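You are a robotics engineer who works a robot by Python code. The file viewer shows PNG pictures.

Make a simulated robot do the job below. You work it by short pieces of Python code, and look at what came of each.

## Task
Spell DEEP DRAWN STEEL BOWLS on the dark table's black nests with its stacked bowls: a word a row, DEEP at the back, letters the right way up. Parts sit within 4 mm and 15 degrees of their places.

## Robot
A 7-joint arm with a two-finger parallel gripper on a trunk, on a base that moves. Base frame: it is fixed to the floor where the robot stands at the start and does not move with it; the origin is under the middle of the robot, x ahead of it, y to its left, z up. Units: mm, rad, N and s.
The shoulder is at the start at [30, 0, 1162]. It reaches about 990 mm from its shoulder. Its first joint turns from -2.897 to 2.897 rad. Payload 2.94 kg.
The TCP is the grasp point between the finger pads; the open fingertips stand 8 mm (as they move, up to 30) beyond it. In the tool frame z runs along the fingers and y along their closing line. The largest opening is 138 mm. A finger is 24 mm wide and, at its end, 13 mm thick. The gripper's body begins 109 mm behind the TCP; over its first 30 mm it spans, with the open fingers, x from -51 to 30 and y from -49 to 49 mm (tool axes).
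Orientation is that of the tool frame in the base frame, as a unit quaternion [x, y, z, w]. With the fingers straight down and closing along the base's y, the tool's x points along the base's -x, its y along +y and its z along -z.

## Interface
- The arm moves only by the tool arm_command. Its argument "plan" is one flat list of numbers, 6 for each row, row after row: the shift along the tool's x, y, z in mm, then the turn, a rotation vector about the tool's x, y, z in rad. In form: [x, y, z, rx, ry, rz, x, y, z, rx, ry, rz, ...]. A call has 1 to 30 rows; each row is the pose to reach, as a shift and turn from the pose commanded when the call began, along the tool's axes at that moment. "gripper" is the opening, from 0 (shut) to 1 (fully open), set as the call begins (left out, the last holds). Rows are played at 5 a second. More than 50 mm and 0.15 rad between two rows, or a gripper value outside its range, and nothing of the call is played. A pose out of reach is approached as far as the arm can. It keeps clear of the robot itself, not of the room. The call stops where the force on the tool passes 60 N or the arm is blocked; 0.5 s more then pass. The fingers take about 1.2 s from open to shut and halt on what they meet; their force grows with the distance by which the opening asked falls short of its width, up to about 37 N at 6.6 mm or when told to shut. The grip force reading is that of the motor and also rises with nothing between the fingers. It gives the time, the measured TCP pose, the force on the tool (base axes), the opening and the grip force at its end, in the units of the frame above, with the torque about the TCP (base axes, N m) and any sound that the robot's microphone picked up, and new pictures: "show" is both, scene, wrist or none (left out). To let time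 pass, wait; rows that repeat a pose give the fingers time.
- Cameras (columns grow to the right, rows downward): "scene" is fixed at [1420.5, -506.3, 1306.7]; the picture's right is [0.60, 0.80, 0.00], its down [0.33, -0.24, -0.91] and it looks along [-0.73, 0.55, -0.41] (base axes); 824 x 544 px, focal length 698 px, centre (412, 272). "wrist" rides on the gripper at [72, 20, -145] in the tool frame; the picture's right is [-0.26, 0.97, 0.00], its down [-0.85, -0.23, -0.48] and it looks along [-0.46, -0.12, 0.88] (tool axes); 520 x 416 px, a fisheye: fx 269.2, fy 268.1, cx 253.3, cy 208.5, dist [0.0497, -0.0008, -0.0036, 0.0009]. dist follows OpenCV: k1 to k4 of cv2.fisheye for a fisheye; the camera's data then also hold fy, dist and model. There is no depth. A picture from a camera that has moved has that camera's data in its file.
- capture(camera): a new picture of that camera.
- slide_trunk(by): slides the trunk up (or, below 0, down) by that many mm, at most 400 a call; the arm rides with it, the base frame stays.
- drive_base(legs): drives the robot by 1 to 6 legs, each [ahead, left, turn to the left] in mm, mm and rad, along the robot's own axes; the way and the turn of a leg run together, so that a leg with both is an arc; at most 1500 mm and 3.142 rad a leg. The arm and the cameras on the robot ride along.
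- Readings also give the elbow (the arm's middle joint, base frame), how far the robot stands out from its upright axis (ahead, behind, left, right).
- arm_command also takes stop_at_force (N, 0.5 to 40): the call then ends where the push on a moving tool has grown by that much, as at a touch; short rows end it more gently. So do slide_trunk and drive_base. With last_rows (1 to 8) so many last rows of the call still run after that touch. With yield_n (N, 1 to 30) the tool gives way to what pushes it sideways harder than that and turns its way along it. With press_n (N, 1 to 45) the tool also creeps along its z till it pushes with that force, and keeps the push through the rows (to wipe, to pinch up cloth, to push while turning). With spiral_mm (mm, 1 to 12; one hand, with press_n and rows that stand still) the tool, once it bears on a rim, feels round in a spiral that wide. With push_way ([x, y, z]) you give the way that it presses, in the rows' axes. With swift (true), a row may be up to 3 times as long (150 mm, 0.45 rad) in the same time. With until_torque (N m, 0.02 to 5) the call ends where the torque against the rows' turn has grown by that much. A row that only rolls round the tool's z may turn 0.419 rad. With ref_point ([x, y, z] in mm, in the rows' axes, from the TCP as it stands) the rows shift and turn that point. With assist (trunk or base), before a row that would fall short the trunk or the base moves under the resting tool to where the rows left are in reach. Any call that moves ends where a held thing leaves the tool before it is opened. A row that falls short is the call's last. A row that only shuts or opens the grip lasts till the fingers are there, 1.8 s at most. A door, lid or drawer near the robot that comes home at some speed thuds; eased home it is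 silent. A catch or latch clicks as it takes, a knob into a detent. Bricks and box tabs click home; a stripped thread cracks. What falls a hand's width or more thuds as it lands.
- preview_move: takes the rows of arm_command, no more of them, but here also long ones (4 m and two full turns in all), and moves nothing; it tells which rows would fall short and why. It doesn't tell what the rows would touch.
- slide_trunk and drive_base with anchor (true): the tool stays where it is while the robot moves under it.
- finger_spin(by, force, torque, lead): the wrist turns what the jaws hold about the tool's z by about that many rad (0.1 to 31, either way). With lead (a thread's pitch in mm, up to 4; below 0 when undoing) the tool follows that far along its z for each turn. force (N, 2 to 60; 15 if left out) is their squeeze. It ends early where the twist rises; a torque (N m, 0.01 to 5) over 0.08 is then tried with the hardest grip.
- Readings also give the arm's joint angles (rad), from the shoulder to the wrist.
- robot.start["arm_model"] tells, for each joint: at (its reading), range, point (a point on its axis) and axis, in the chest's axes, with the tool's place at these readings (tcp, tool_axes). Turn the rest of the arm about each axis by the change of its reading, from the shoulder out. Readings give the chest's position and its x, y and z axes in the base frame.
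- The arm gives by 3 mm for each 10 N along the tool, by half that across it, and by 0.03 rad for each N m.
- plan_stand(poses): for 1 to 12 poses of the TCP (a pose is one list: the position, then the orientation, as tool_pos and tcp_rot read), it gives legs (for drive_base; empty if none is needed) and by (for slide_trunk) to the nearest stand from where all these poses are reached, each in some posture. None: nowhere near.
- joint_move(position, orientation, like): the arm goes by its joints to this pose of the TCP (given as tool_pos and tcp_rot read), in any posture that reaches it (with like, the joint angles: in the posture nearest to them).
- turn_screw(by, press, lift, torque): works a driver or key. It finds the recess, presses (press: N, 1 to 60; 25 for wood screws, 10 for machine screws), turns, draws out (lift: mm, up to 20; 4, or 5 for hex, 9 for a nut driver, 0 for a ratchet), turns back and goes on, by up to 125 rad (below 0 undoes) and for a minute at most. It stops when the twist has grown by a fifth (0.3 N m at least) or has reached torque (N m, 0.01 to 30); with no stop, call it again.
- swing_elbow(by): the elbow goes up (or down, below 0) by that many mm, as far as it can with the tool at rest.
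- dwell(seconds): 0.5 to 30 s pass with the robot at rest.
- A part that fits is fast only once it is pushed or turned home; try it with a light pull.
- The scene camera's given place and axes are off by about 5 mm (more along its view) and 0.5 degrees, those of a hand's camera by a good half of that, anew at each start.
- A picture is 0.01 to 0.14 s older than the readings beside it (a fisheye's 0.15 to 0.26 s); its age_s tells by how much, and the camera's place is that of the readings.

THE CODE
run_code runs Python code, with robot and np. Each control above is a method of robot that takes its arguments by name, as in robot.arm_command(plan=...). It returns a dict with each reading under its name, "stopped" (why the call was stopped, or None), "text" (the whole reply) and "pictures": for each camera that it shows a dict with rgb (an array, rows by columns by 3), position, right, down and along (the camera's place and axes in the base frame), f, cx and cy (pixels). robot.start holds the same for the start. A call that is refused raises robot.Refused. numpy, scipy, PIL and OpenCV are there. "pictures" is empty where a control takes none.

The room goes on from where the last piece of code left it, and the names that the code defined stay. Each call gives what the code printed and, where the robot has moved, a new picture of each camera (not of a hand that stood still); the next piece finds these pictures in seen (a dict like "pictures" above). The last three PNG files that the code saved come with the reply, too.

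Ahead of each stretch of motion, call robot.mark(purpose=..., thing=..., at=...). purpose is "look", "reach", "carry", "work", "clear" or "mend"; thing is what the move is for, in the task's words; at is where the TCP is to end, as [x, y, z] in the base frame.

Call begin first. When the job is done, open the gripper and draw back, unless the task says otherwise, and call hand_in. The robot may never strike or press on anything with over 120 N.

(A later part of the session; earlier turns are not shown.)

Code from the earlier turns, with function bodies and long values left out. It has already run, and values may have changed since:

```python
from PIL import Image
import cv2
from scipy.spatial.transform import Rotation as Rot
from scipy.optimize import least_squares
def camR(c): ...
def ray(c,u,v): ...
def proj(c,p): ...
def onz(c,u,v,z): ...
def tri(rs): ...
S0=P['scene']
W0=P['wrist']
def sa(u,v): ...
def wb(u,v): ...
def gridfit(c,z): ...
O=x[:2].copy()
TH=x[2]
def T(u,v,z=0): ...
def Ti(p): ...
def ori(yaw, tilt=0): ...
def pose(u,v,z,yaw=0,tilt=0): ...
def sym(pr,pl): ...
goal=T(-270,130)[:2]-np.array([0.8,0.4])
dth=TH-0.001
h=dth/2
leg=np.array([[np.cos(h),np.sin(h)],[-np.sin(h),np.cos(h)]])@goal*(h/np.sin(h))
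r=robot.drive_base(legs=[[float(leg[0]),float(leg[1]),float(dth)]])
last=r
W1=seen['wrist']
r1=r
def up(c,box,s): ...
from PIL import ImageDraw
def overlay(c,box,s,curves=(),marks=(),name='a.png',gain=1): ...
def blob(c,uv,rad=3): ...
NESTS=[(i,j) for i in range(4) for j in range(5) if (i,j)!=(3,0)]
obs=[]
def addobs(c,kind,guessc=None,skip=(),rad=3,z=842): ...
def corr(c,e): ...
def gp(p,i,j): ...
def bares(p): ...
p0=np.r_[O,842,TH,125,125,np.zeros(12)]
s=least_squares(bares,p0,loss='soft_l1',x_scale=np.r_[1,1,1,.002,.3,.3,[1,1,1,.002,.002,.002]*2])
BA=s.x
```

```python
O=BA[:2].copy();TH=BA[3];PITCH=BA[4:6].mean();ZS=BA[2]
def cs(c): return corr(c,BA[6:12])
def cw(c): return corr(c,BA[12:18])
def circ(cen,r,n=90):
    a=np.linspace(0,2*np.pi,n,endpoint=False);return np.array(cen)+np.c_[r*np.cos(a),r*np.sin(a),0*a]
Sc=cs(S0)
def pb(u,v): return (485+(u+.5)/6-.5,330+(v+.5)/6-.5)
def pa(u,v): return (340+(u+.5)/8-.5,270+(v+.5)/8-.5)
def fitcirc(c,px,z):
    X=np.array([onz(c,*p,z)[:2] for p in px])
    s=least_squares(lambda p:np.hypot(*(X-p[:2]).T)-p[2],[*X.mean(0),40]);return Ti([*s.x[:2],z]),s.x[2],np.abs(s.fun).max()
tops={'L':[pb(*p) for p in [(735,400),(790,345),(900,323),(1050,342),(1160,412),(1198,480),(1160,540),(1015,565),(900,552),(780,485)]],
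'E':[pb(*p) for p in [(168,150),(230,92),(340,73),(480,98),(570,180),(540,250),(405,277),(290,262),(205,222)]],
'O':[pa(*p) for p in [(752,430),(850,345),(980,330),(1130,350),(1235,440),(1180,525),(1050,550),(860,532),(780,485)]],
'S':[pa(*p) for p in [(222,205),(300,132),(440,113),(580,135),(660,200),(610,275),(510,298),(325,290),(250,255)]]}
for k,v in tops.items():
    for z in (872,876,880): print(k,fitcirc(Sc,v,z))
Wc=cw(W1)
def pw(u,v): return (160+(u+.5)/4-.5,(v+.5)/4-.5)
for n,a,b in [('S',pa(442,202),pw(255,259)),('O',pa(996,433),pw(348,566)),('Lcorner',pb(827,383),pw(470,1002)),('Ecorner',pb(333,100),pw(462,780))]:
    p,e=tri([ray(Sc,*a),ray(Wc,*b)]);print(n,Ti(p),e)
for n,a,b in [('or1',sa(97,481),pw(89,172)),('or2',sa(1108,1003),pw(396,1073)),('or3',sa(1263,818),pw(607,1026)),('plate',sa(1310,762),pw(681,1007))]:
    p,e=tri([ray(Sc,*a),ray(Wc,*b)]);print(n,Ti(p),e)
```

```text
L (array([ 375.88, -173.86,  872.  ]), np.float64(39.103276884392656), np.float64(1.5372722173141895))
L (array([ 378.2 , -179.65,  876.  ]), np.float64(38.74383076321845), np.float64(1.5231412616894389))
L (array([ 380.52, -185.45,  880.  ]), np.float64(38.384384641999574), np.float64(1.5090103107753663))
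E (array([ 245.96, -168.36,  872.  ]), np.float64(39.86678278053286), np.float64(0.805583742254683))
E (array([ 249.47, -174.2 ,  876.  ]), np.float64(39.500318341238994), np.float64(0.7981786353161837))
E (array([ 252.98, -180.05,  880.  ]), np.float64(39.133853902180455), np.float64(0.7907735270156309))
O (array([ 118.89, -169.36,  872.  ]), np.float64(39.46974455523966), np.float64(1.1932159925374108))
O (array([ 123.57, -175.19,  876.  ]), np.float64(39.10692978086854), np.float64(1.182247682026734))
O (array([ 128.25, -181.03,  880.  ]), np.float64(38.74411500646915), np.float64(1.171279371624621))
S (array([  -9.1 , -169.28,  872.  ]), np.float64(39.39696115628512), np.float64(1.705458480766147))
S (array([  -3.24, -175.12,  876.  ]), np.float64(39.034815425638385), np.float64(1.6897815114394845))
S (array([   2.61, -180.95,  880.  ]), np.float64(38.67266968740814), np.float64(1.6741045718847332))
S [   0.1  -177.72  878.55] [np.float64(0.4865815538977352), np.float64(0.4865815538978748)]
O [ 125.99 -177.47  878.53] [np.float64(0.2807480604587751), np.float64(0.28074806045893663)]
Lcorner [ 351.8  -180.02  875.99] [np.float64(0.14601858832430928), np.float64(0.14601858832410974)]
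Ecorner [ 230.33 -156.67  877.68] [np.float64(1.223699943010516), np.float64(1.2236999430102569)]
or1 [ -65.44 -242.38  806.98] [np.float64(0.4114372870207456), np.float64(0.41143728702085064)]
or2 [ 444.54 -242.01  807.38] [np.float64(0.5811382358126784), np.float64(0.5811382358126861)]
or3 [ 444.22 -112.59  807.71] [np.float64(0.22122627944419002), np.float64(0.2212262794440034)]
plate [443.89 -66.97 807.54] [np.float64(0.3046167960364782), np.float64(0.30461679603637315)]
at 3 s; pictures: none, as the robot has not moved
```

```python
VS=-177.5
cv=[]
for i,zt in ((2,878.5),(3,874.5)):
    cv+=[circ(T(PITCH*i,VS,zt),36,120),circ(T(PITCH*i,VS,zt-42),46,120),circ(T(PITCH*i,VS,zt-44),56,120),circ(T(PITCH*i,VS,818),56,120)]
cv+=[circ(T(PITCH*2,0,838),41,120),circ(T(PITCH*2,0,820),45,120),circ(T(PITCH*2,0,820),53,120),circ(T(PITCH*2,0,807),53,120)]
overlay(Sc,(485,310,725,500),6,cv,gain=1.5)
def rect(c,cen,half=45,s=4,interp=cv2.INTER_CUBIC):
    a=(np.arange(2*half*s)-half*s+.5)/s
    U,V=np.meshgrid(-a,-a,indexing='ij')  # up = +u, left = +v
    p=np.array(cen)+U[...,None]*np.array([np.cos(TH),np.sin(TH),0])+V[...,None]*np.array([-np.sin(TH),np.cos(TH),0])
    q=proj(c,p).astype(np.float32)
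    return cv2.remap(c['rgb'],q[...,0],q[...,1],interp)
zt=[878.5,878.5,878.5,875]
Image.fromarray(np.vstack([np.hstack([rect(c,T(PITCH*i,VS,zt[i])) for i in range(4)]) for c in (Sc,Wc)])).save('b.png')
```

```text
at 3 s; pictures: a.png, b.png
```

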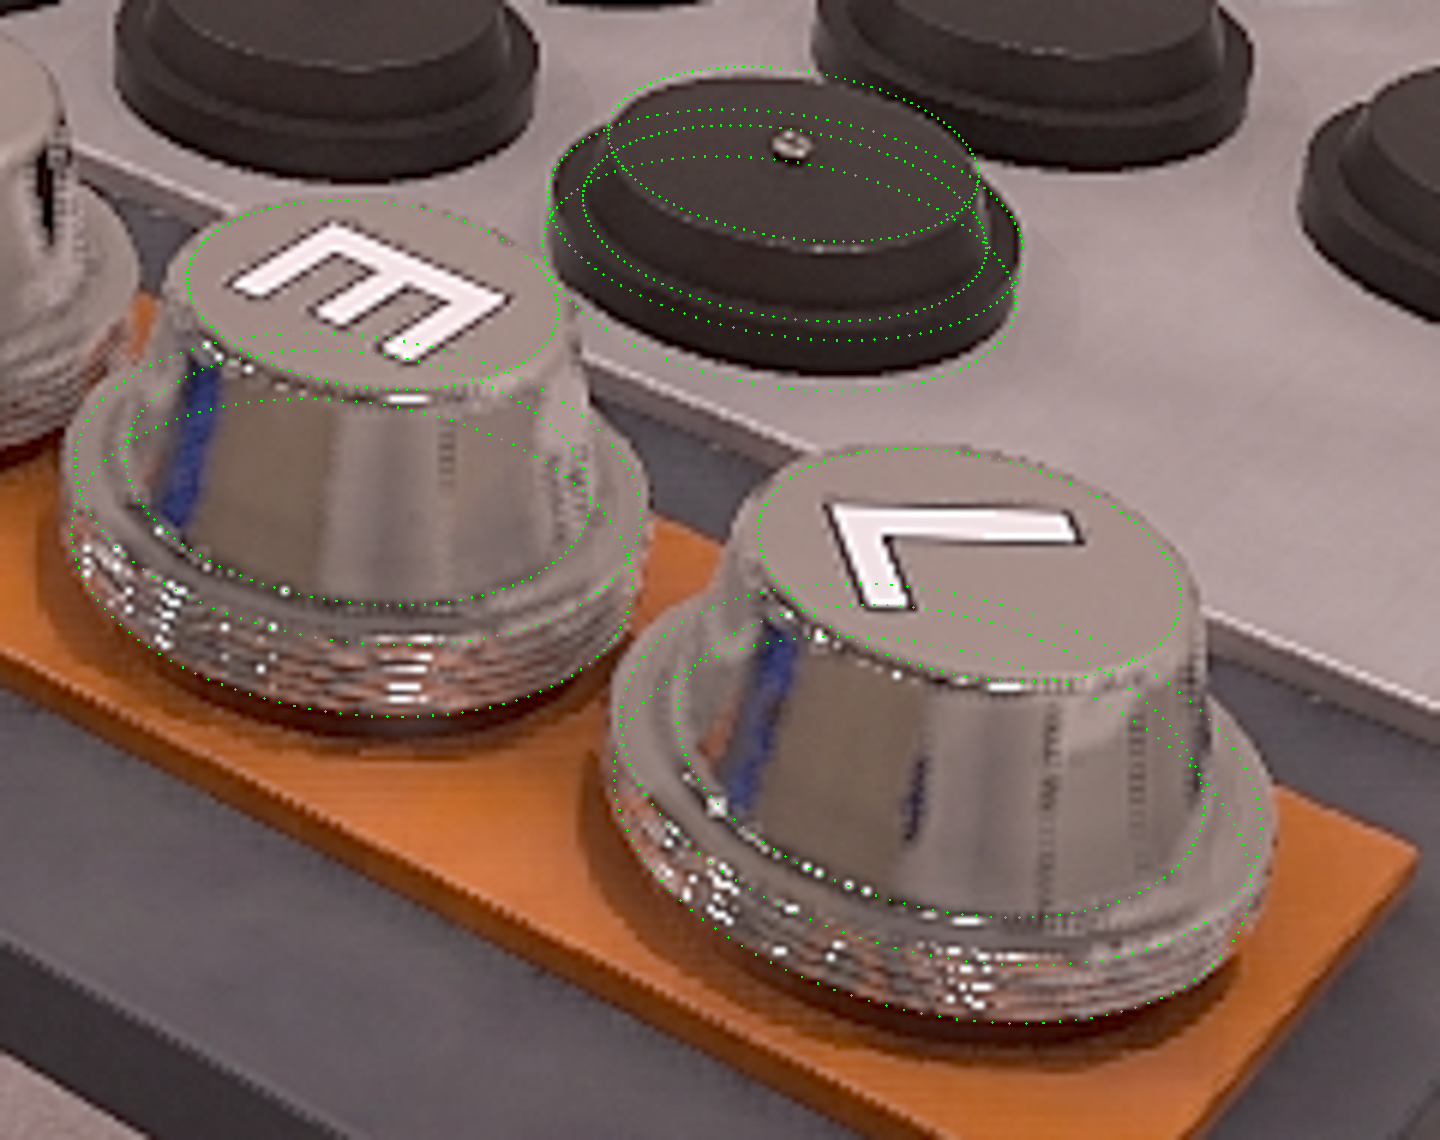

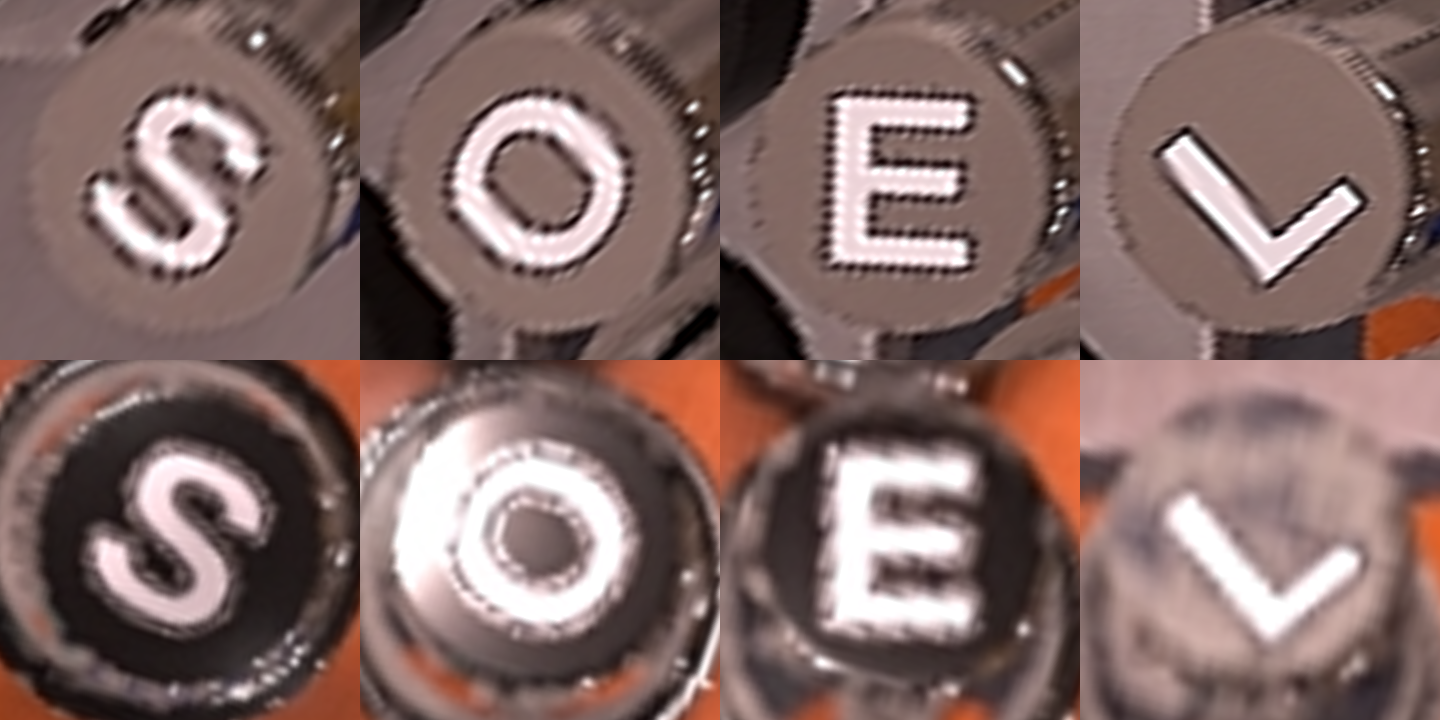

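```python
from scipy.spatial.transform import Slerp
def meas(r): return np.array(r['tool_pos'],float),Rot.from_quat(r['tcp_rot'])
def toolR_from_cam(c): return Rot.from_matrix(camR(c)@CAMT.T)
CAMT=(Rot.from_quat(r1['tcp_rot']).as_matrix().T@camR(W1)+Rot.from_quat(robot.start['tcp_rot']).as_matrix().T@camR(W0))/2
print(CAMT.T)
def tori(yaw,tilt=0): return ori(np.degrees(TH)+yaw,tilt)
def mj(s): s=np.clip(s,0,1); return s*s*(3-2*s)
cmd=[np.array(r1['tool_pos'],float),ori(np.degrees(0.162))]
def rows_of(poses):
    p0,Rc=cmd;out=[]
    for p,R in poses:
        out+=list(Rc.inv().apply(p-p0))+list((Rc.inv()*R).as_rotvec())
    return [float(a) for a in out]
LOG=[]
def play(poses,**kw):
    global last
    r=robot.arm_command(plan=rows_of(poses),**kw); last=r; LOG.append(r)
    if r['stopped']: cmd[:]=meas(r)
    else: cmd[:]=[np.array(poses[-1][0]),poses[-1][1]]
    p,R=meas(r)
    print('t',r['t'],'tcp',Ti(p),'err',p-poses[-1][0],'roterr',np.degrees((R*poses[-1][1].inv()).as_rotvec()),'F',r['ft_force'],'M',r['moment'],'w',r['gripper_width'],'gf',r['finger_force'],'stop',r['stopped'])
    extra=[l for l in r['text'].split('\n') if l.split(':')[0] not in ('t','tool_pos','tcp_rot','ft_force','moment','gripper_width','finger_force','joint angles','elbow','trunk travel left (down, up)','robot x, y, heading','stands out','chest position','chest axes')]
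    if extra: print('   ',extra)
    return r
def line(p1,R1,n):
    p0,Ra=cmd;sl=Slerp([0,1],Rot.concatenate([Ra,R1]))
    return [(p0+(p1-p0)*mj(k/n),sl(mj(k/n))) for k in range(1,n+1)]
def mark(purpose,thing,p): robot.mark(purpose=purpose,thing=thing,at=[float(a) for a in p])
pt=T(0,VS,945);Rt=tori(-25)
ps=line(pt,Rt,9)
print(robot.preview_move(plan=rows_of(ps))['text'])
mark('reach','bowl S',T(0,VS,868))
r=play(ps,gripper=108/138,show='both');print(r['joint angles'],r['chest position'])
```

```text
[[-0.26  0.97  0.  ]
 [-0.85 -0.23 -0.48]
 [-0.46 -0.13  0.88]]
every row is in reach
t 5.0 tcp [   0.72 -177.39  944.7 ] err [ 0.69  0.23 -0.3 ] roterr [0.24 0.08 0.17] F [-0.4, -0.5, 0.6] M [0.03, 0.01, 0.02] w 108.2 gf 0.1 stop None
    ["joints allow a turn about the tool's z of: [4.538, -3.491]"]
[0.834, 0.365, -0.068, 2.178, 0.047, 0.604, -0.515] [385.3, 252.8, 1161.7]
at 5 s; pictures: scene, wrist
```

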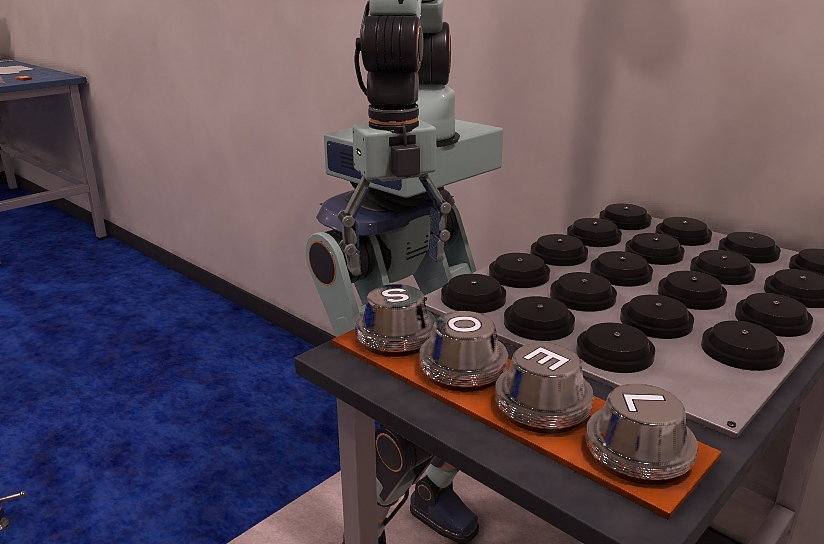

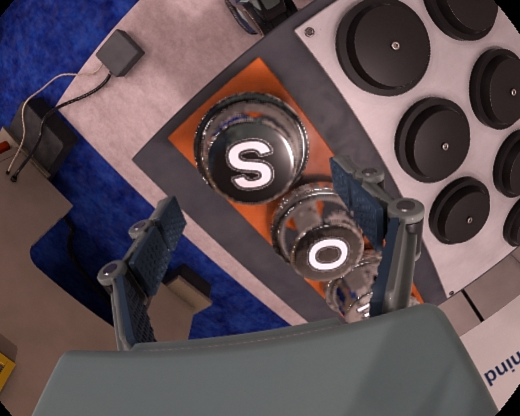

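```python
W2=r['pictures']['wrist'];S2=r['pictures']['scene'];r2=r
def T(u,v,z=0): return np.array([O[0]+u*np.cos(TH)-v*np.sin(TH),O[1]+u*np.sin(TH)+v*np.cos(TH),z])
def addobs(c,kind,only=None,skip=(),rad=3):
    n=[];cc=cw(c) if kind=='w' else cs(c)
    for (i,j) in (only or NESTS):
        if (i,j) in skip: continue
        p=proj(cc,gp(BA,i,j))
        rr=rad or max(2.2,5.0*269/np.linalg.norm(gp(BA,i,j)-cc['position'])+1)
        b=blob(c,p,int(np.ceil(rr)))
        if b is not None and np.linalg.norm(b-p)<4: obs.append((c,kind,(i,j),b)); n.append(((i,j),np.round(b-p,1)))
    return n
print(addobs(W2,'w',only=[(0,0),(1,0),(2,0),(1,1)],rad=0))
def runBA():
    global BA,O,TH,PITCH,ZS
    s=least_squares(bares,BA,loss='soft_l1',x_scale=np.r_[1,1,1,.002,.3,.3,[1,1,1,.002,.002,.002]*2])
    BA=s.x;np.set_printoptions(precision=4);print(BA,np.degrees(BA[3]));print(np.sqrt(np.diag(np.linalg.inv(s.jac.T@s.jac))));np.set_printoptions(precision=2)
    print('rms',np.sqrt(np.mean((s.fun[:2*len(obs)]*.35)**2)))
    O=BA[:2].copy();TH=BA[3];PITCH=BA[4:6].mean();ZS=BA[2]
runBA()
Sc=cs(S2);Wc=cw(W2)
overlay(Wc,(80,60,440,330),4,[circ(T(0,VS,ZS+39),38),circ(T(0,VS,ZS-3),58),circ(T(PITCH,VS,ZS+39),38)],gain=1.3)
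overlay(Sc,(320,150,480,330),7,[],marks=[r2['tool_pos']],name='b.png',gain=1.4)
Image.fromarray(np.vstack([np.hstack([rect(c,T(PITCH*i,VS,ZS+39),s=6) for i in range(2)]) for c in (Sc,Wc)])).save('c.png')
```

```text
[((0, 0), array([-2.9, -2. ])), ((2, 0), array([-1.5, -3. ]))]
[666.0369 178.6481 836.9425   0.1733 126.1111 126.1951   2.2449   2.5705  -2.4189   0.002   -0.0031   0.002    4.4122  -3.5587  -2.7537   0.0032  -0.0025
  -0.0083] 9.931094118847518
[2.0725 1.4775 3.7345 0.0016 0.3232 0.3355 3.1201 3.6144 4.1758 0.0012 0.0019 0.0012 1.9918 2.9407 3.2404 0.002  0.0017 0.0018]
rms 0.2420657585361611
at 5 s; pictures: a.png, b.png, c.png
```

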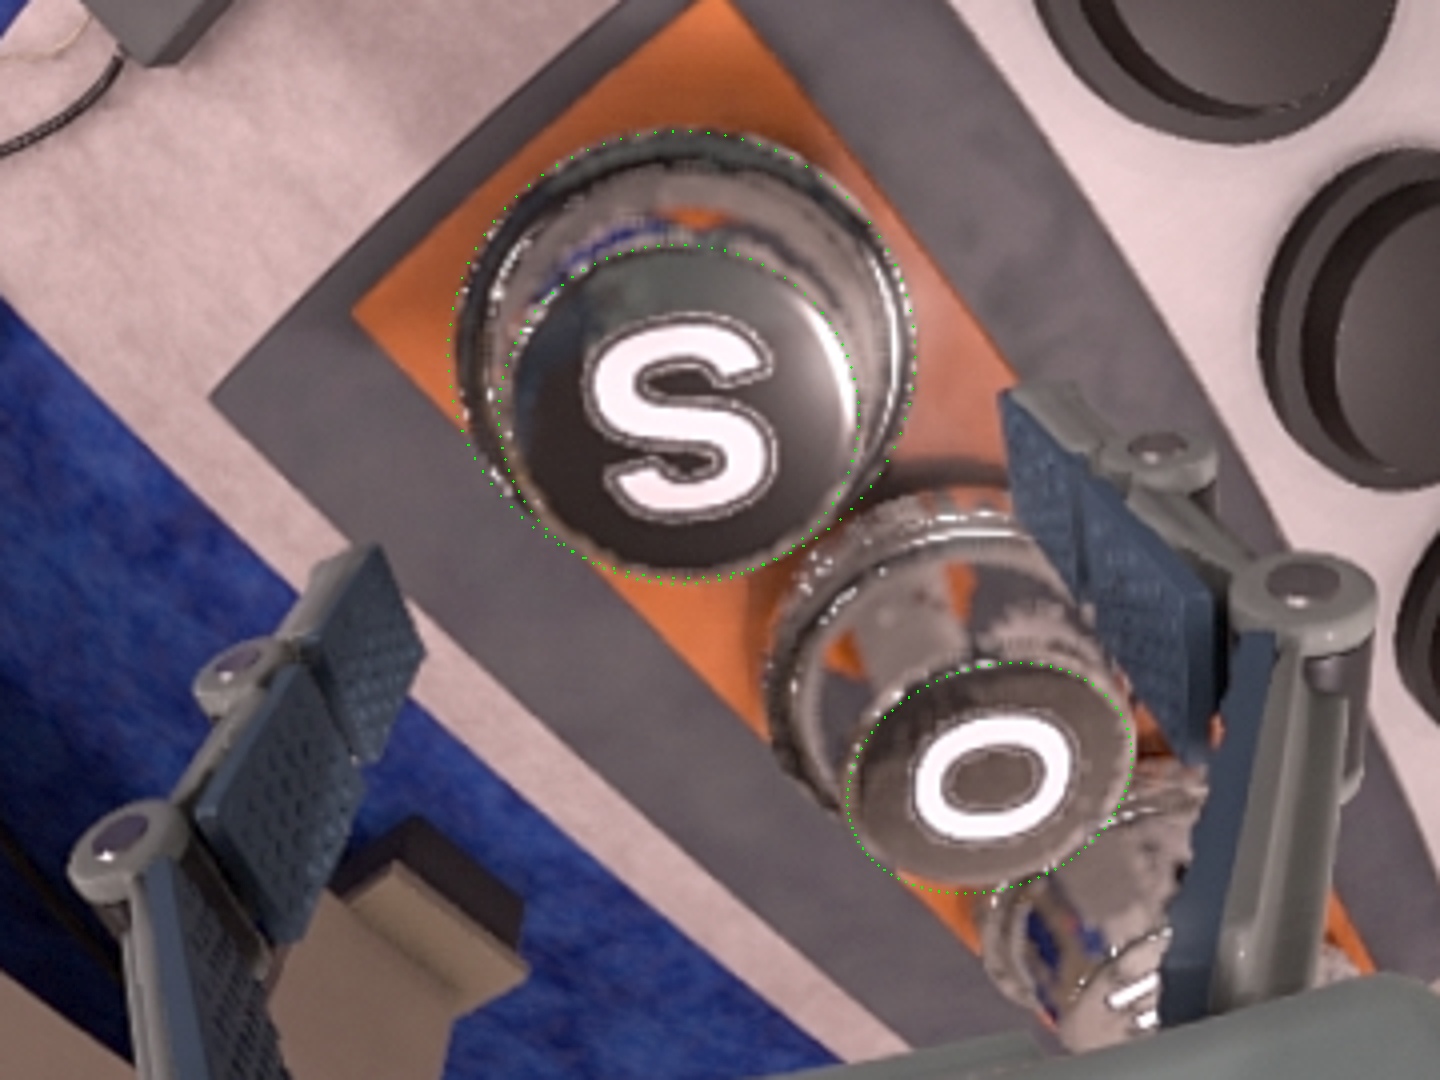

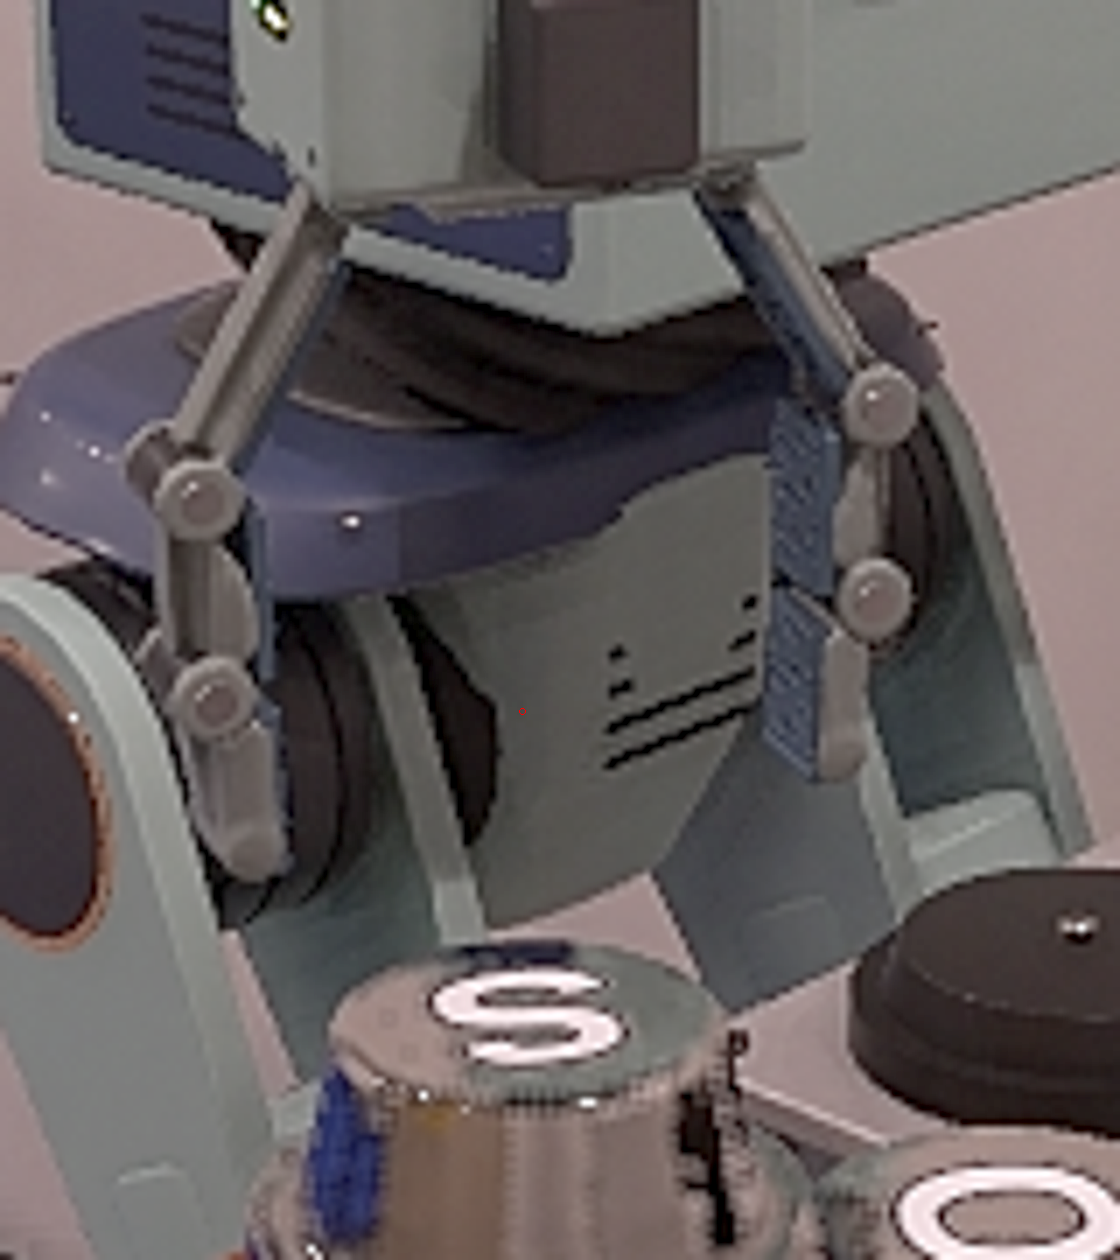

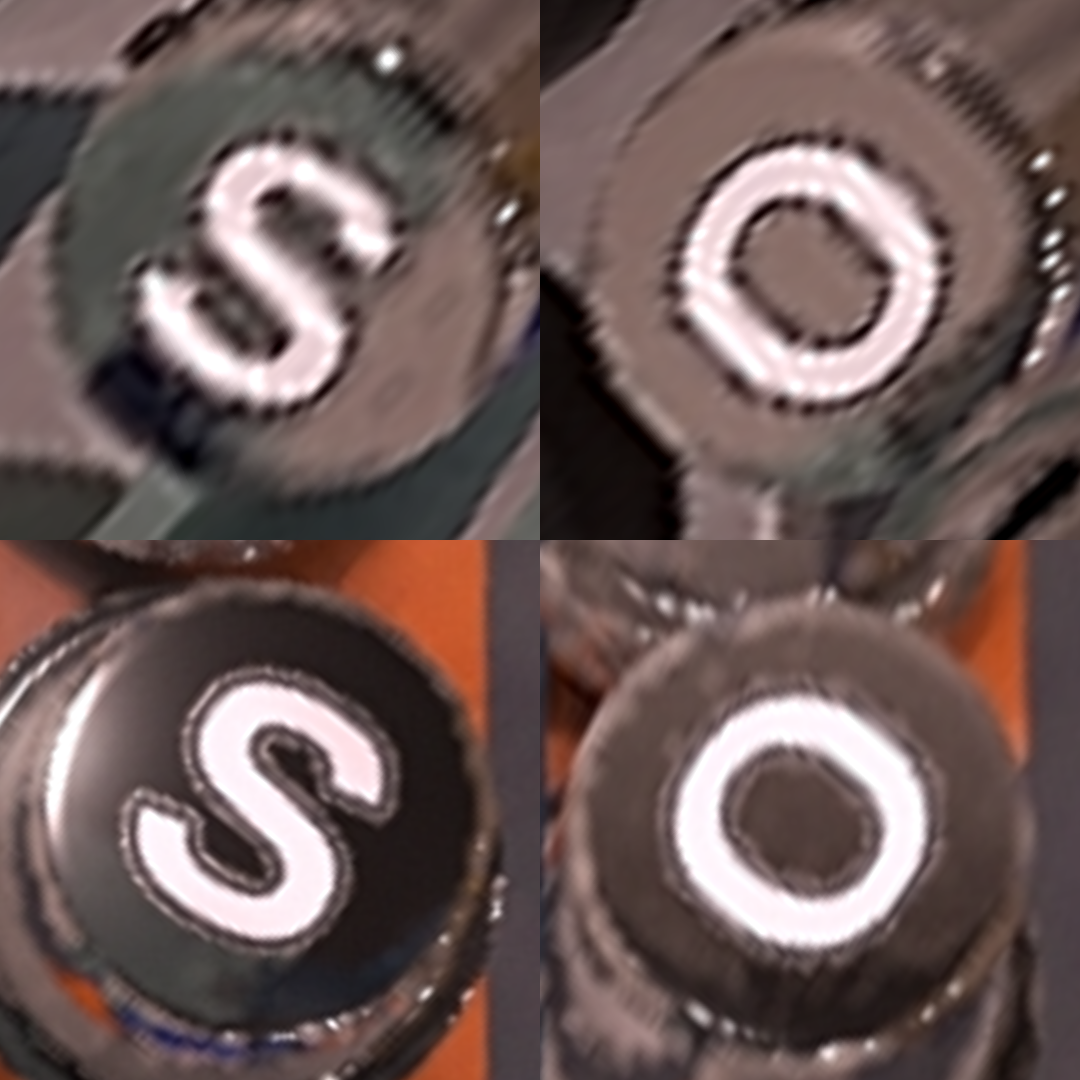

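```python
rc=robot.capture(camera='wrist');W3=rc['pictures']['wrist'];print(rc['text'])
S3=robot.capture(camera='scene')['pictures']['scene']
for c in (W2,seen['wrist'],W3):
    print(c['position'],c['along'],c['age_s'],[blob(c,p,5) for p in [(396,46),(445,146),(470,220),(514,92)]])
up(W3,(290,0,520,300),4).save('a.png')
up(W3,(80,140,440,300),4).save('b.png')
up(W1,(50,140,490,320),3).save('c.png')
```

```text
taken
[ 636.1   37.5 1090. ] [ 0.41 -0.23 -0.88] 0.193 [array([395.22,  45.36]), array([445.15, 146.1 ]), array([469.43, 219.87]), None]
[ 636.1   37.5 1090. ] [ 0.41 -0.23 -0.88] 0.193 [array([395.21,  45.35]), array([445.15, 146.09]), array([469.43, 219.87]), None]
[ 636.1   37.5 1090. ] [ 0.41 -0.23 -0.88] 0.193 [array([395.21,  45.36]), array([445.16, 146.08]), array([469.43, 219.88]), None]
at 5 s; pictures: a.png, b.png, c.png
```

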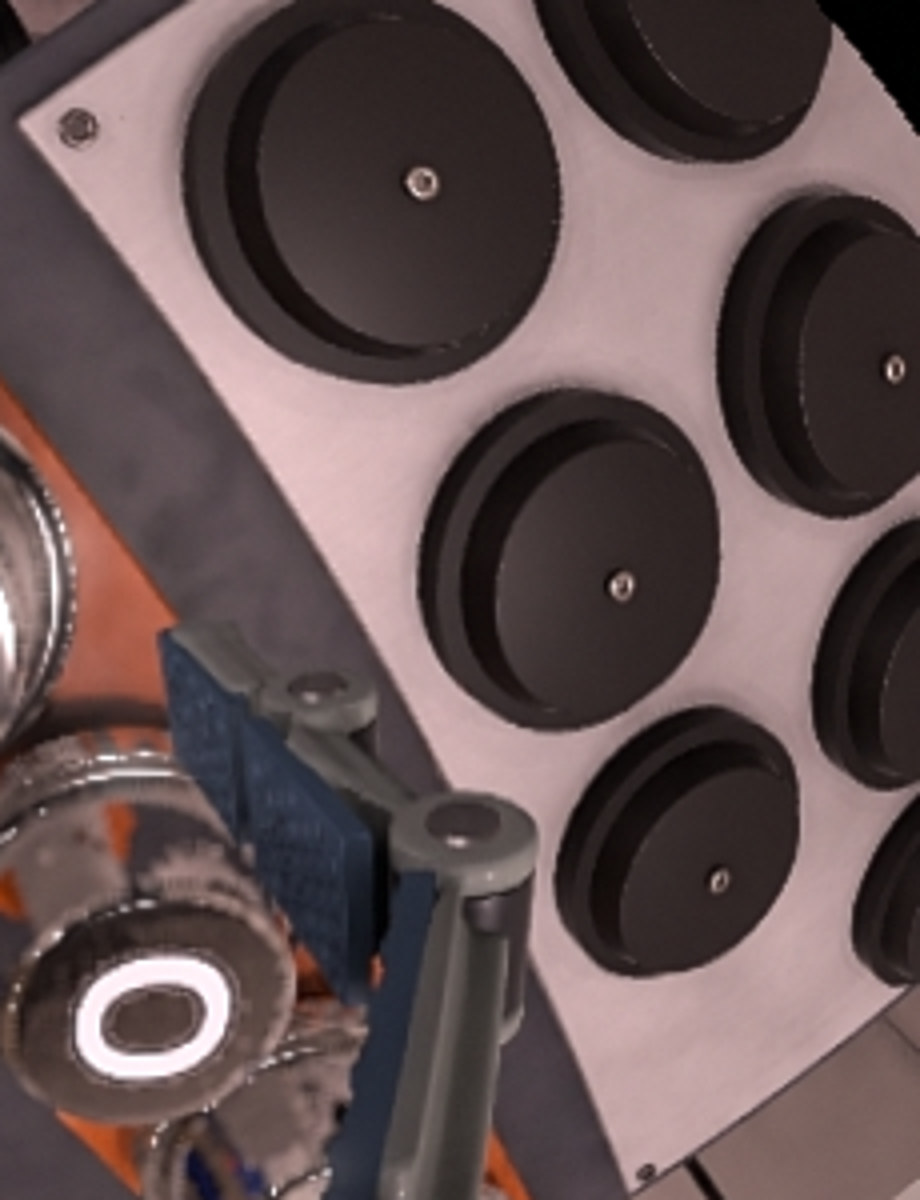

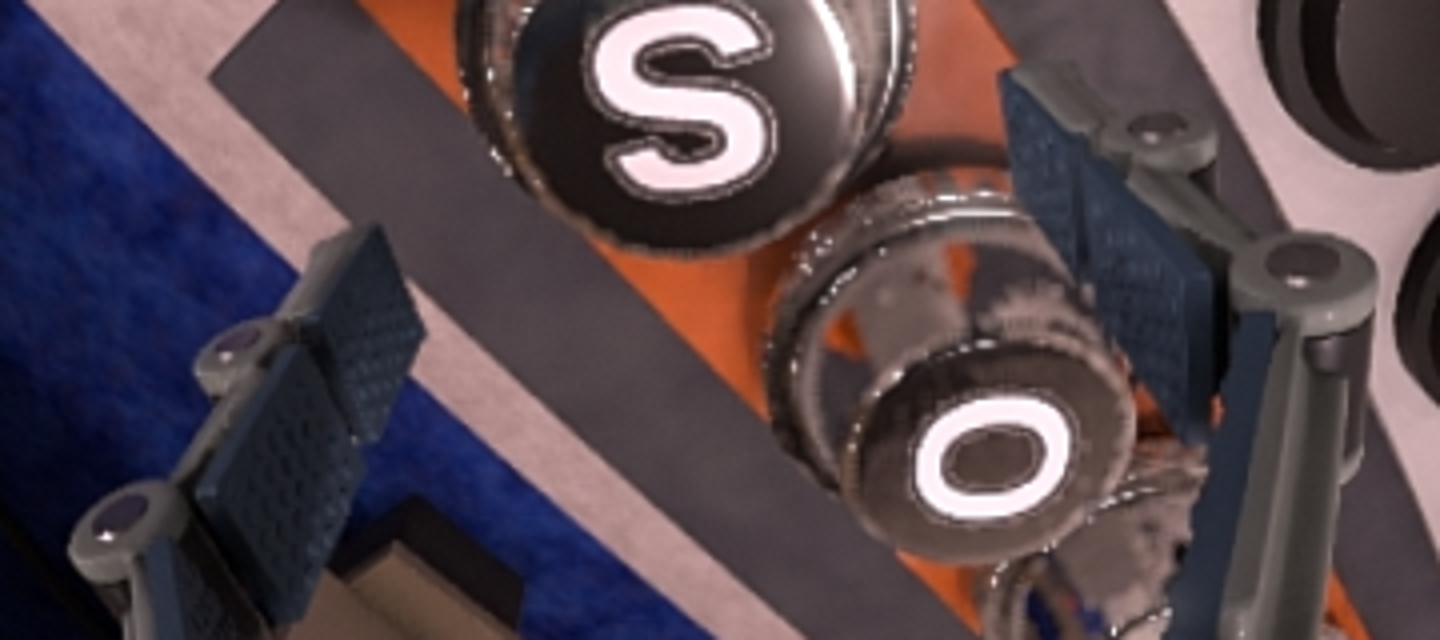

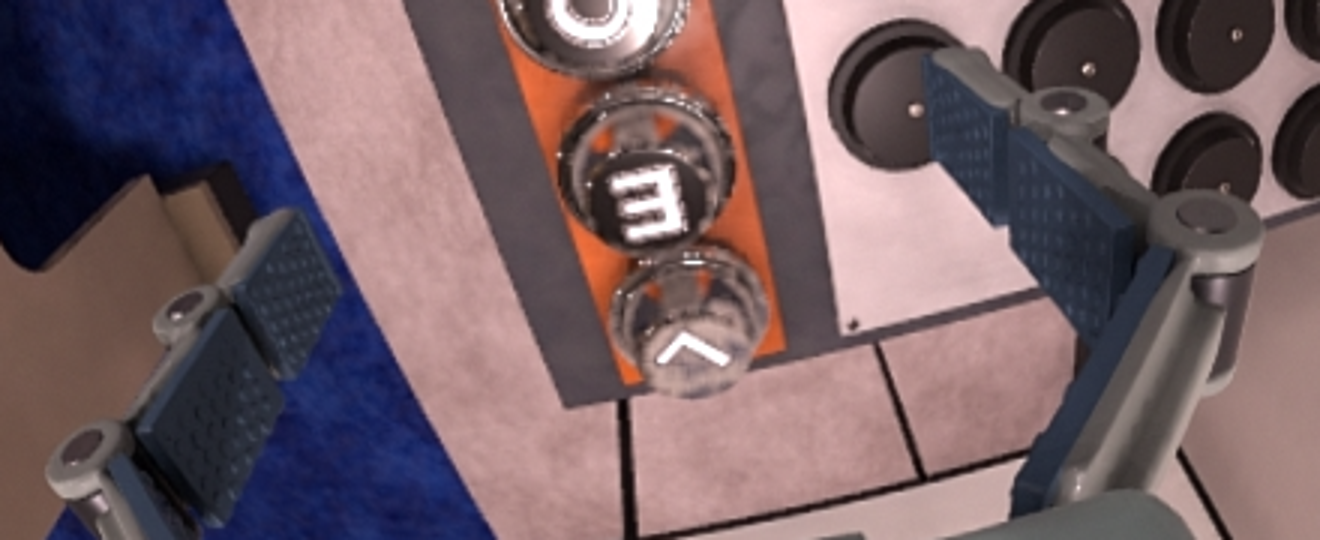

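```python
obs=[o for o in obs if o[0] is not W2 and not (o[0] is W1 and o[2]==(3,2))]
for k,p in {(0,0):(395.21,45.36),(1,0):(445.16,146.08),(2,0):(469.43,219.88),(1,1):(290+895.5/4-.5,369.5/4-.5)}.items(): obs.append((W2,'w',k,np.array(p)))
def px(box,s,p): return np.array([box[0]+(p[0]+.5)/s-.5,box[1]+(p[1]+.5)/s-.5])
# finger features: (camera, kind, reading, feature, sx, sy, pixel)
fobs=[]
for f,sx,sy,p in [('d',1,-1,(237,342)),('p',1,-1,(118,514)),('d',1,1,(1157,127)),('p',1,1,(1303,256)),('t',1,-1,(381,225)),('t',-1,-1,(425,332)),('t',1,1,(1003,70))]:
    fobs.append((W2,'w',r2,f,sx,sy,px((80,140),4,p)))
for f,sx,sy,p in [('d',1,-1,(182,305)),('p',1,-1,(82,447)),('d',1,1,(1062,103)),('p',1,1,(1202,214)),('t',1,-1,(301,211)),('t',-1,-1,(341,290)),('t',1,1,(924,57))]:
    fobs.append((W1,'w',r1,f,sx,sy,px((50,140),3,p)))
for f,sx,sy,p in [('p',-1,-1,(198,497)),('d',-1,-1,(211,699)),('p',-1,1,(880,405)),('d',-1,1,(876,599)),('t',-1,1,(817,782)),('t',1,1,(763,733))]:
    fobs.append((S2,'s',r2,f,sx,sy,px((320,150),7,p)))
def fpt(q,f,sx,sy,w):
    a,b1,c1,b2,c2,dz,zt,hw,dy=q
    e=dz*(138**2-w**2)/(138**2-108.2**2)
    if f=='t': return np.array([sx*hw,sy*(w/2+dy),zt+e])
    b,c=(b1,c1) if f=='d' else (b2,c2)
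    return np.array([sx*a,sy*(w/2+b),c+e])
Q0=np.array([14,11,-22,13,-60,10,8,12,0.])
def wcams(): 
    L=[]
    for o in obs:
        if o[1]=='w' and not any(o[0] is x for x in L): L.append(o[0])
    return L
def bares2(p,L):
    out=[];q=p[18:27]
    CC={id(c):corr(corr(c,p[27+6*k:33+6*k]),p[12:18]) for k,c in enumerate(L)}
    SC=corr(S0,p[6:12])
    for c,kind,(i,j),b in obs:
        out+=list((proj(SC if kind=='s' else CC[id(c)],gp(p,i,j))-b)/0.25)
    for c,kind,rr,f,sx,sy,b in fobs:
        pos,R=meas(rr)
        out+=list((proj(SC if kind=='s' else corr(c,p[12:18]),pos+R.apply(fpt(q,f,sx,sy,rr['gripper_width'])))-b)/(0.5 if f!='t' else 0.8))
    out+=list(p[6:9]/np.array([4,4,7]))+list(p[9:12]/0.007)+list(p[12:15]/2.5)+list(p[15:18]/0.004)+[(p[4]-p[5])/0.1]
    out+=list((q-Q0)/np.array([5,10,20,10,20,10,1.5,.7,.7]))
    out+=list(p[27:]/np.tile([.6,.6,.6,.002,.002,.002],len(L)))
    return np.array(out)
def runBA():
    global BA,O,TH,PITCH,ZS,Q
    L=wcams()
    s=least_squares(bares2,np.r_[BA[:18],Q0,np.zeros(6*len(L))],args=(L,),loss='soft_l1',x_scale='jac')
    BA=s.x;Q=BA[18:27];np.set_printoptions(precision=4);print(BA[:6],np.degrees(BA[3]));print(BA[6:12],BA[12:18]);print(Q);print(BA[27:].reshape(-1,6));print('sd',np.sqrt(np.diag(np.linalg.inv(s.jac.T@s.jac)))[:18]);np.set_printoptions(precision=2)
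    n=2*len(obs)
    print('rms',np.sqrt(np.mean((s.fun[:n]*.25)**2)),'finger res',s.fun[n:n+2*len(fobs)]*.5)
    O=BA[:2].copy();TH=BA[3];PITCH=BA[4:6].mean();ZS=BA[2]
runBA()
```

```text
[668.9879 175.1565 834.0172   0.1723 126.4459 126.4768] 9.871625600804206
[ 0.3541  7.332  -7.9785  0.0023 -0.0025  0.0024] [ 0.8223 -1.8986 -0.8049  0.0009 -0.0036 -0.0063]
[ 12.5463  14.2334 -28.2915  15.2628 -68.2649  14.8757   7.6276  11.5917   0.6553]
[[-0.1692 -0.2083  0.0713  0.0008 -0.0003 -0.0027]
 [ 0.1797 -0.5225  0.2424  0.0006 -0.0008 -0.    ]
 [ 0.2648  0.885  -0.0566 -0.0022  0.0003  0.0015]]
sd [0.8394 0.9424 1.7055 0.0021 0.4481 0.4571 1.9859 1.6773 3.574  0.0009 0.002  0.0011 0.5492 0.7834 1.5453 0.0019 0.002  0.0014]
rms 0.1297558862778582 finger res [-0.9   0.15 -0.28 -0.24 -1.96  0.08 -2.75  1.43 -1.1  -0.05 -0.6   0.13 -1.67  0.52  1.35  0.08  0.35  0.13  2.55 -0.57  3.82 -0.17  0.51 -0.88  0.63 -0.15
  0.65 -0.26 -0.03  0.44  0.18  0.06  0.39  0.15 -0.12 -0.02 -0.74 -0.67  0.04  0.02]
at 5 s; pictures: none, as the robot has not moved
```

```python
np.set_printoptions(precision=4)
for c,rr in ((W0,robot.start),(W1,r1),(W2,r2)):
    pos,R=meas(rr);print(R.inv().apply(c['position']-pos),(R.as_matrix().T@camR(c)).T.ravel())
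np.set_printoptions(precision=2)
for c,kind,rr,f,sx,sy,b in fobs:
    if kind!='w':continue
    pos,R=meas(rr);o,d=ray(cw(c),*b);o=R.inv().apply(o-pos);d=R.inv().apply(d)
    x=sx*(12 if f=='t' else 13);print(rr['gripper_width'],f,sx,sy,o+d*(x-o[0])/d[0])
```

```text
[  73.6389   19.5425 -144.8611] [-0.2611  0.9653  0.0014 -0.8484 -0.2288 -0.4774 -0.4605 -0.1258  0.8786]
[  72.1292   18.6883 -145.9   ] [-0.2619  0.9651  0.0005 -0.8484 -0.2301 -0.4767 -0.46   -0.1253  0.879 ]
[  72.7601   20.1452 -145.0448] [-0.2599  0.9656 -0.0015 -0.8488 -0.2292 -0.4764 -0.4604 -0.1226  0.8792]
108.2 d 1 -1 [ 13.   -66.97 -14.48]
108.2 p 1 -1 [ 13.   -68.37 -54.31]
108.2 d 1 1 [ 13.    68.97 -14.83]
108.2 p 1 1 [ 13.    70.61 -53.52]
108.2 t 1 -1 [ 12.   -52.55  20.36]
108.2 t -1 -1 [-12.   -54.31  23.26]
108.2 t 1 1 [12.   56.49 21.85]
137.9 d 1 -1 [ 13.   -83.74 -28.62]
137.9 p 1 -1 [ 13.   -83.78 -68.65]
137.9 d 1 1 [ 13.    81.23 -29.09]
137.9 p 1 1 [ 13.    82.24 -68.22]
137.9 t 1 -1 [ 12.   -68.88   4.64]
137.9 t -1 -1 [-12.   -70.87   8.4 ]
137.9 t 1 1 [12.   68.48  6.37]
at 5 s; pictures: none, as the robot has not moved
```

```python
CAMP=np.array([72.4,19.6,-145.1])
al=np.array([-0.4603,-0.1245,0.879]);al/=np.linalg.norm(al);rt=np.array([al[1],-al[0],0]);rt/=np.linalg.norm(rt);CAMT=np.array([rt,np.cross(al,rt),al]).T
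def toolpose(c):
    R=Rot.from_matrix(camR(c)@CAMT.T);return c['position']-R.apply(CAMP),R
def fake(c,w):
    p,R=toolpose(c);return dict(tool_pos=p,tcp_rot=R.as_quat(),gripper_width=w)
f1=fake(W1,137.9);f2=fake(W2,108.2)
fobs=[(c,k,(f1 if rr is r1 else f2),f,sx,sy,b) for c,k,rr,f,sx,sy,b in fobs]
print(f2['tool_pos'],cmd[0],np.degrees((toolpose(W2)[1]*cmd[1].inv()).as_rotvec()))
print(f1['tool_pos'],r1['tool_pos'],np.degrees((toolpose(W1)[1]*ori(np.degrees(.162)).inv()).as_rotvec()))
runBA()
Sc=cs(S2);Wc=cw(W2)
for n,a,b in [('S',pa(442,202),px((80,60),4,(680,417))),('O',pa(996,433),px((80,60),4,(993,776)))]:
    p,e=tri([ray(Sc,*a),ray(Wc,*b)]);print(n,Ti(p),p,e)
print(Ti(cmd[0]))
```

```text
[700.89   0.82 944.61] [700.31  -0.33 945.  ] [0.33 0.06 0.24]
[ 796.69   36.11 1155.69] [796.3, 37.1, 1154.9] [-0.03  0.01 -0.04]
[669.3049 175.3658 836.2315   0.1717 126.2654 126.2988] 9.837506247563494
[ 0.5045  5.389  -7.1865  0.0024 -0.0021  0.0028] [ 0.7215 -1.4412 -1.8568  0.0008 -0.0034 -0.0053]
[ 12.7176  14.0959 -28.2077  15.1785 -67.9847  12.6201   8.0123  11.5411   0.8418]
[[-0.0565 -0.1407  0.0498  0.0008  0.0003 -0.0026]
 [ 0.332  -0.4229  0.2374  0.0004 -0.0007 -0.0001]
 [ 0.5941  1.0177 -0.1923 -0.0021  0.0011  0.002 ]]
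sd [0.8545 0.9387 1.6944 0.002  0.4456 0.4547 1.9065 1.6665 3.5318 0.0009 0.0019 0.0011 0.3725 0.7621 1.5481 0.0019 0.0019 0.0012]
rms 0.1301771876668404 finger res [-0.26  0.2   0.28 -0.   -0.15 -0.47 -0.33  0.83 -0.71 -0.04 -0.19  0.11 -0.57  0.22  0.65  0.21 -0.1  -0.22  0.22 -0.21  0.75 -0.06 -0.08 -0.64 -0.01 -0.09
 -0.35 -0.    0.08  0.56  0.37  0.07  0.43  0.05 -0.08 -0.21 -0.59 -0.69  0.18  0.01]
S [  -2.55 -177.08  874.03] [697.05   0.45 874.03] [np.float64(0.7836737671535459), np.float64(0.783673767153463)]
O [ 123.96 -176.6   873.39] [821.61  22.54 873.39] [np.float64(1.0043893587212294), np.float64(1.0043893587213044)]
[   0.53 -178.41  945.  ]
at 5 s; pictures: none, as the robot has not moved
```

```python
def rectr(c,cen,ang=0,half=32,s=6):
    a=(np.arange(2*half*s)-half*s+.5)/s;t=TH+np.radians(ang)
    U,V=np.meshgrid(-a,-a,indexing='ij')
    p=np.array(cen)+U[...,None]*np.array([np.cos(t),np.sin(t),0])+V[...,None]*np.array([-np.sin(t),np.cos(t),0])
    q=proj(c,p).astype(np.float32)
    return cv2.remap(c['rgb'],q[...,0],q[...,1],cv2.INTER_CUBIC)
def gridded(I,step=48):
    I=I.copy();h=I.shape[0]//2
    for k in range(h%step,I.shape[0],step): I[k,::3]=(0,255,0);I[::3,k]=(0,255,0)
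    return I
def lmask(I,thr=200):
    m=(I.min(2)>thr-25)&(I.max(2)>thr)
    n,lab,st,ce=cv2.connectedComponentsWithStats(m.astype(np.uint8));k=1+np.argmax(st[1:,4]);return lab==k
def extents(m,s=6):
    Y,X=np.nonzero(m);u=-(Y-m.shape[0]/2+.5)/s;v=-(X-m.shape[1]/2+.5)/s
    C=np.cov(u,v);w,V=np.linalg.eigh(C);pa_=np.degrees(np.arctan(V[1,1]/V[0,1]))
    A=np.arange(-60,61,1.);H=np.array([np.ptp(u*np.cos(np.radians(a))+v*np.sin(np.radians(a))) for a in A]);Wd=np.array([np.ptp(-u*np.sin(np.radians(a))+v*np.cos(np.radians(a))) for a in A])
    k=np.argmin(H*Wd);kw=np.argmin(Wd)
    return dict(cen=(round(u.mean(),2),round(v.mean(),2)),pca=round(pa_,1),sd=np.sqrt(w),box=(A[k],H[k],Wd[k]),minw=A[kw])
Wc=cw(W3)
for i in (0,1):
    print(extents(lmask(rectr(Wc,T(PITCH*i,VS,874.5)))),extents(lmask(rectr(Sc,T(PITCH*i,VS,874.5)),185)))
Image.fromarray(np.vstack([np.hstack([gridded(rectr(Wc,T(-2.5,-177,874.5),a)) for a in (-24,-30,-36)]),np.hstack([gridded(rectr(Wc,T(124,-177,874.5),a)) for a in (35,45,55)])])).save('a.png')
p,R=toolpose(W3)
rim=[px((80,60),4,q) for q in [(457,350),(490,222),(570,153),(680,128),(800,155),(885,240),(915,350),(895,450),(480,470)]]
top=[px((80,60),4,q) for q in [(500,420),(540,525),(680,580),(790,548),(862,420)]]
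for z in (828,831,834): 
    c,rr,e=fitcirc(Wc,rim,z);print('rim',c,rr,e,R.inv().apply(T(*c)-p))
c=onz(Wc,*px((80,60),4,(680,417)),874.5);print(R.inv().apply(c-p))
```

```text
{'cen': (np.float64(-2.67), np.float64(0.0)), 'pca': np.float64(-20.3), 'sd': array([ 9.19, 12.57]), 'box': (np.float64(-35.0), np.float64(40.715993397982515), np.float64(34.14790613793305)), 'minw': np.float64(-35.0)} {'cen': (np.float64(-1.94), np.float64(1.23)), 'pca': np.float64(-20.6), 'sd': array([ 9.26, 12.58]), 'box': (np.float64(-35.0), np.float64(41.071185957639415), np.float64(34.229481331664445)), 'minw': np.float64(-35.0)}
{'cen': (np.float64(-3.03), np.float64(-0.03)), 'pca': np.float64(-17.2), 'sd': array([12.16, 12.34]), 'box': (np.float64(-35.0), np.float64(39.80039525422459), np.float64(40.7028225457325)), 'minw': np.float64(50.0)} {'cen': (np.float64(-1.13), np.float64(0.95)), 'pca': np.float64(7.7), 'sd': array([12.22, 12.34]), 'box': (np.float64(-43.0), np.float64(39.932804757925354), np.float64(41.03656513032507)), 'minw': np.float64(46.0)}
rim [  -1.59 -178.74  828.  ] 59.47275124839467 1.969169930730807 [  1.75  -3.06 116.6 ]
rim [  -2.23 -178.17  831.  ] 58.794242138947354 1.9467040933232127 [  2.58  -2.79 113.61]
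rim [  -2.87 -177.59  834.  ] 58.115733077523814 1.924238393021085 [  3.41  -2.51 110.61]
[ 3.86 -2.4  70.11]
at 5 s; pictures: a.png
```

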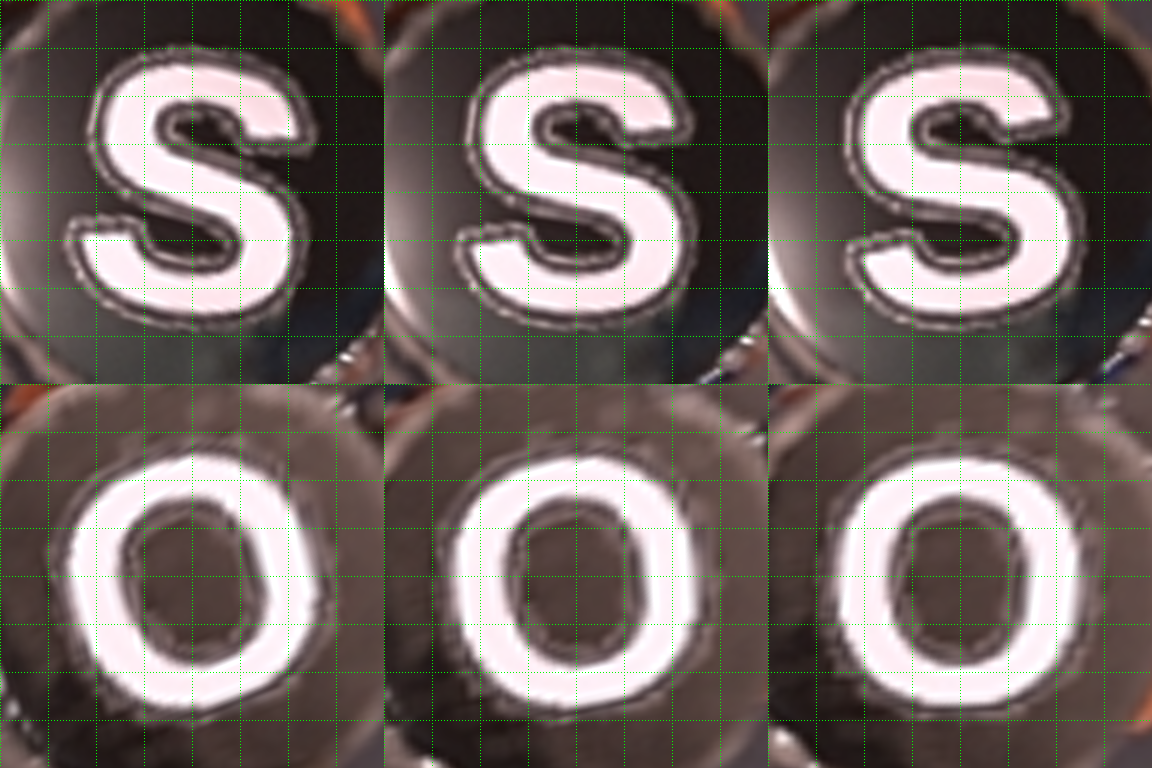

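```python
pt=T(-2,-178,876.5)
mark('reach','bowl S',pt)
r=play(line(pt,cmd[1],4))
r=play([tuple(cmd)],gripper=82/138,show='both')
Wg=r['pictures']['wrist'];Sg=r['pictures']['scene']
up(Sg,(320,200,480,370),7).save('a.png');up(Wg,(80,60,440,360),3).save('b.png')
```

```text
t 6.2 tcp [  -1.92 -178.46  878.1 ] err [ 0.15 -0.44  1.6 ] roterr [0.14 0.21 0.28] F [-0.1, -0.6, -0.6] M [0.0, 0.02, 0.03] w 108.2 gf 0.1 stop None
    ["joints allow a turn about the tool's z of: [4.538, -3.491]"]
t 7.5 tcp [  -1.71 -178.4   878.1 ] err [ 0.35 -0.34  1.6 ] roterr [ 0.24  0.08 -0.19] F [0.1, -0.4, -0.4] M [0.02, -0.04, 0.0] w 88.8 gf 36.1 stop None
    ['mean force: [-0.09, 0.32, 0.22]', "joints allow a turn about the tool's z of: [4.538, -3.491]"]
at 8 s; pictures: scene, wrist, a.png, b.png
```

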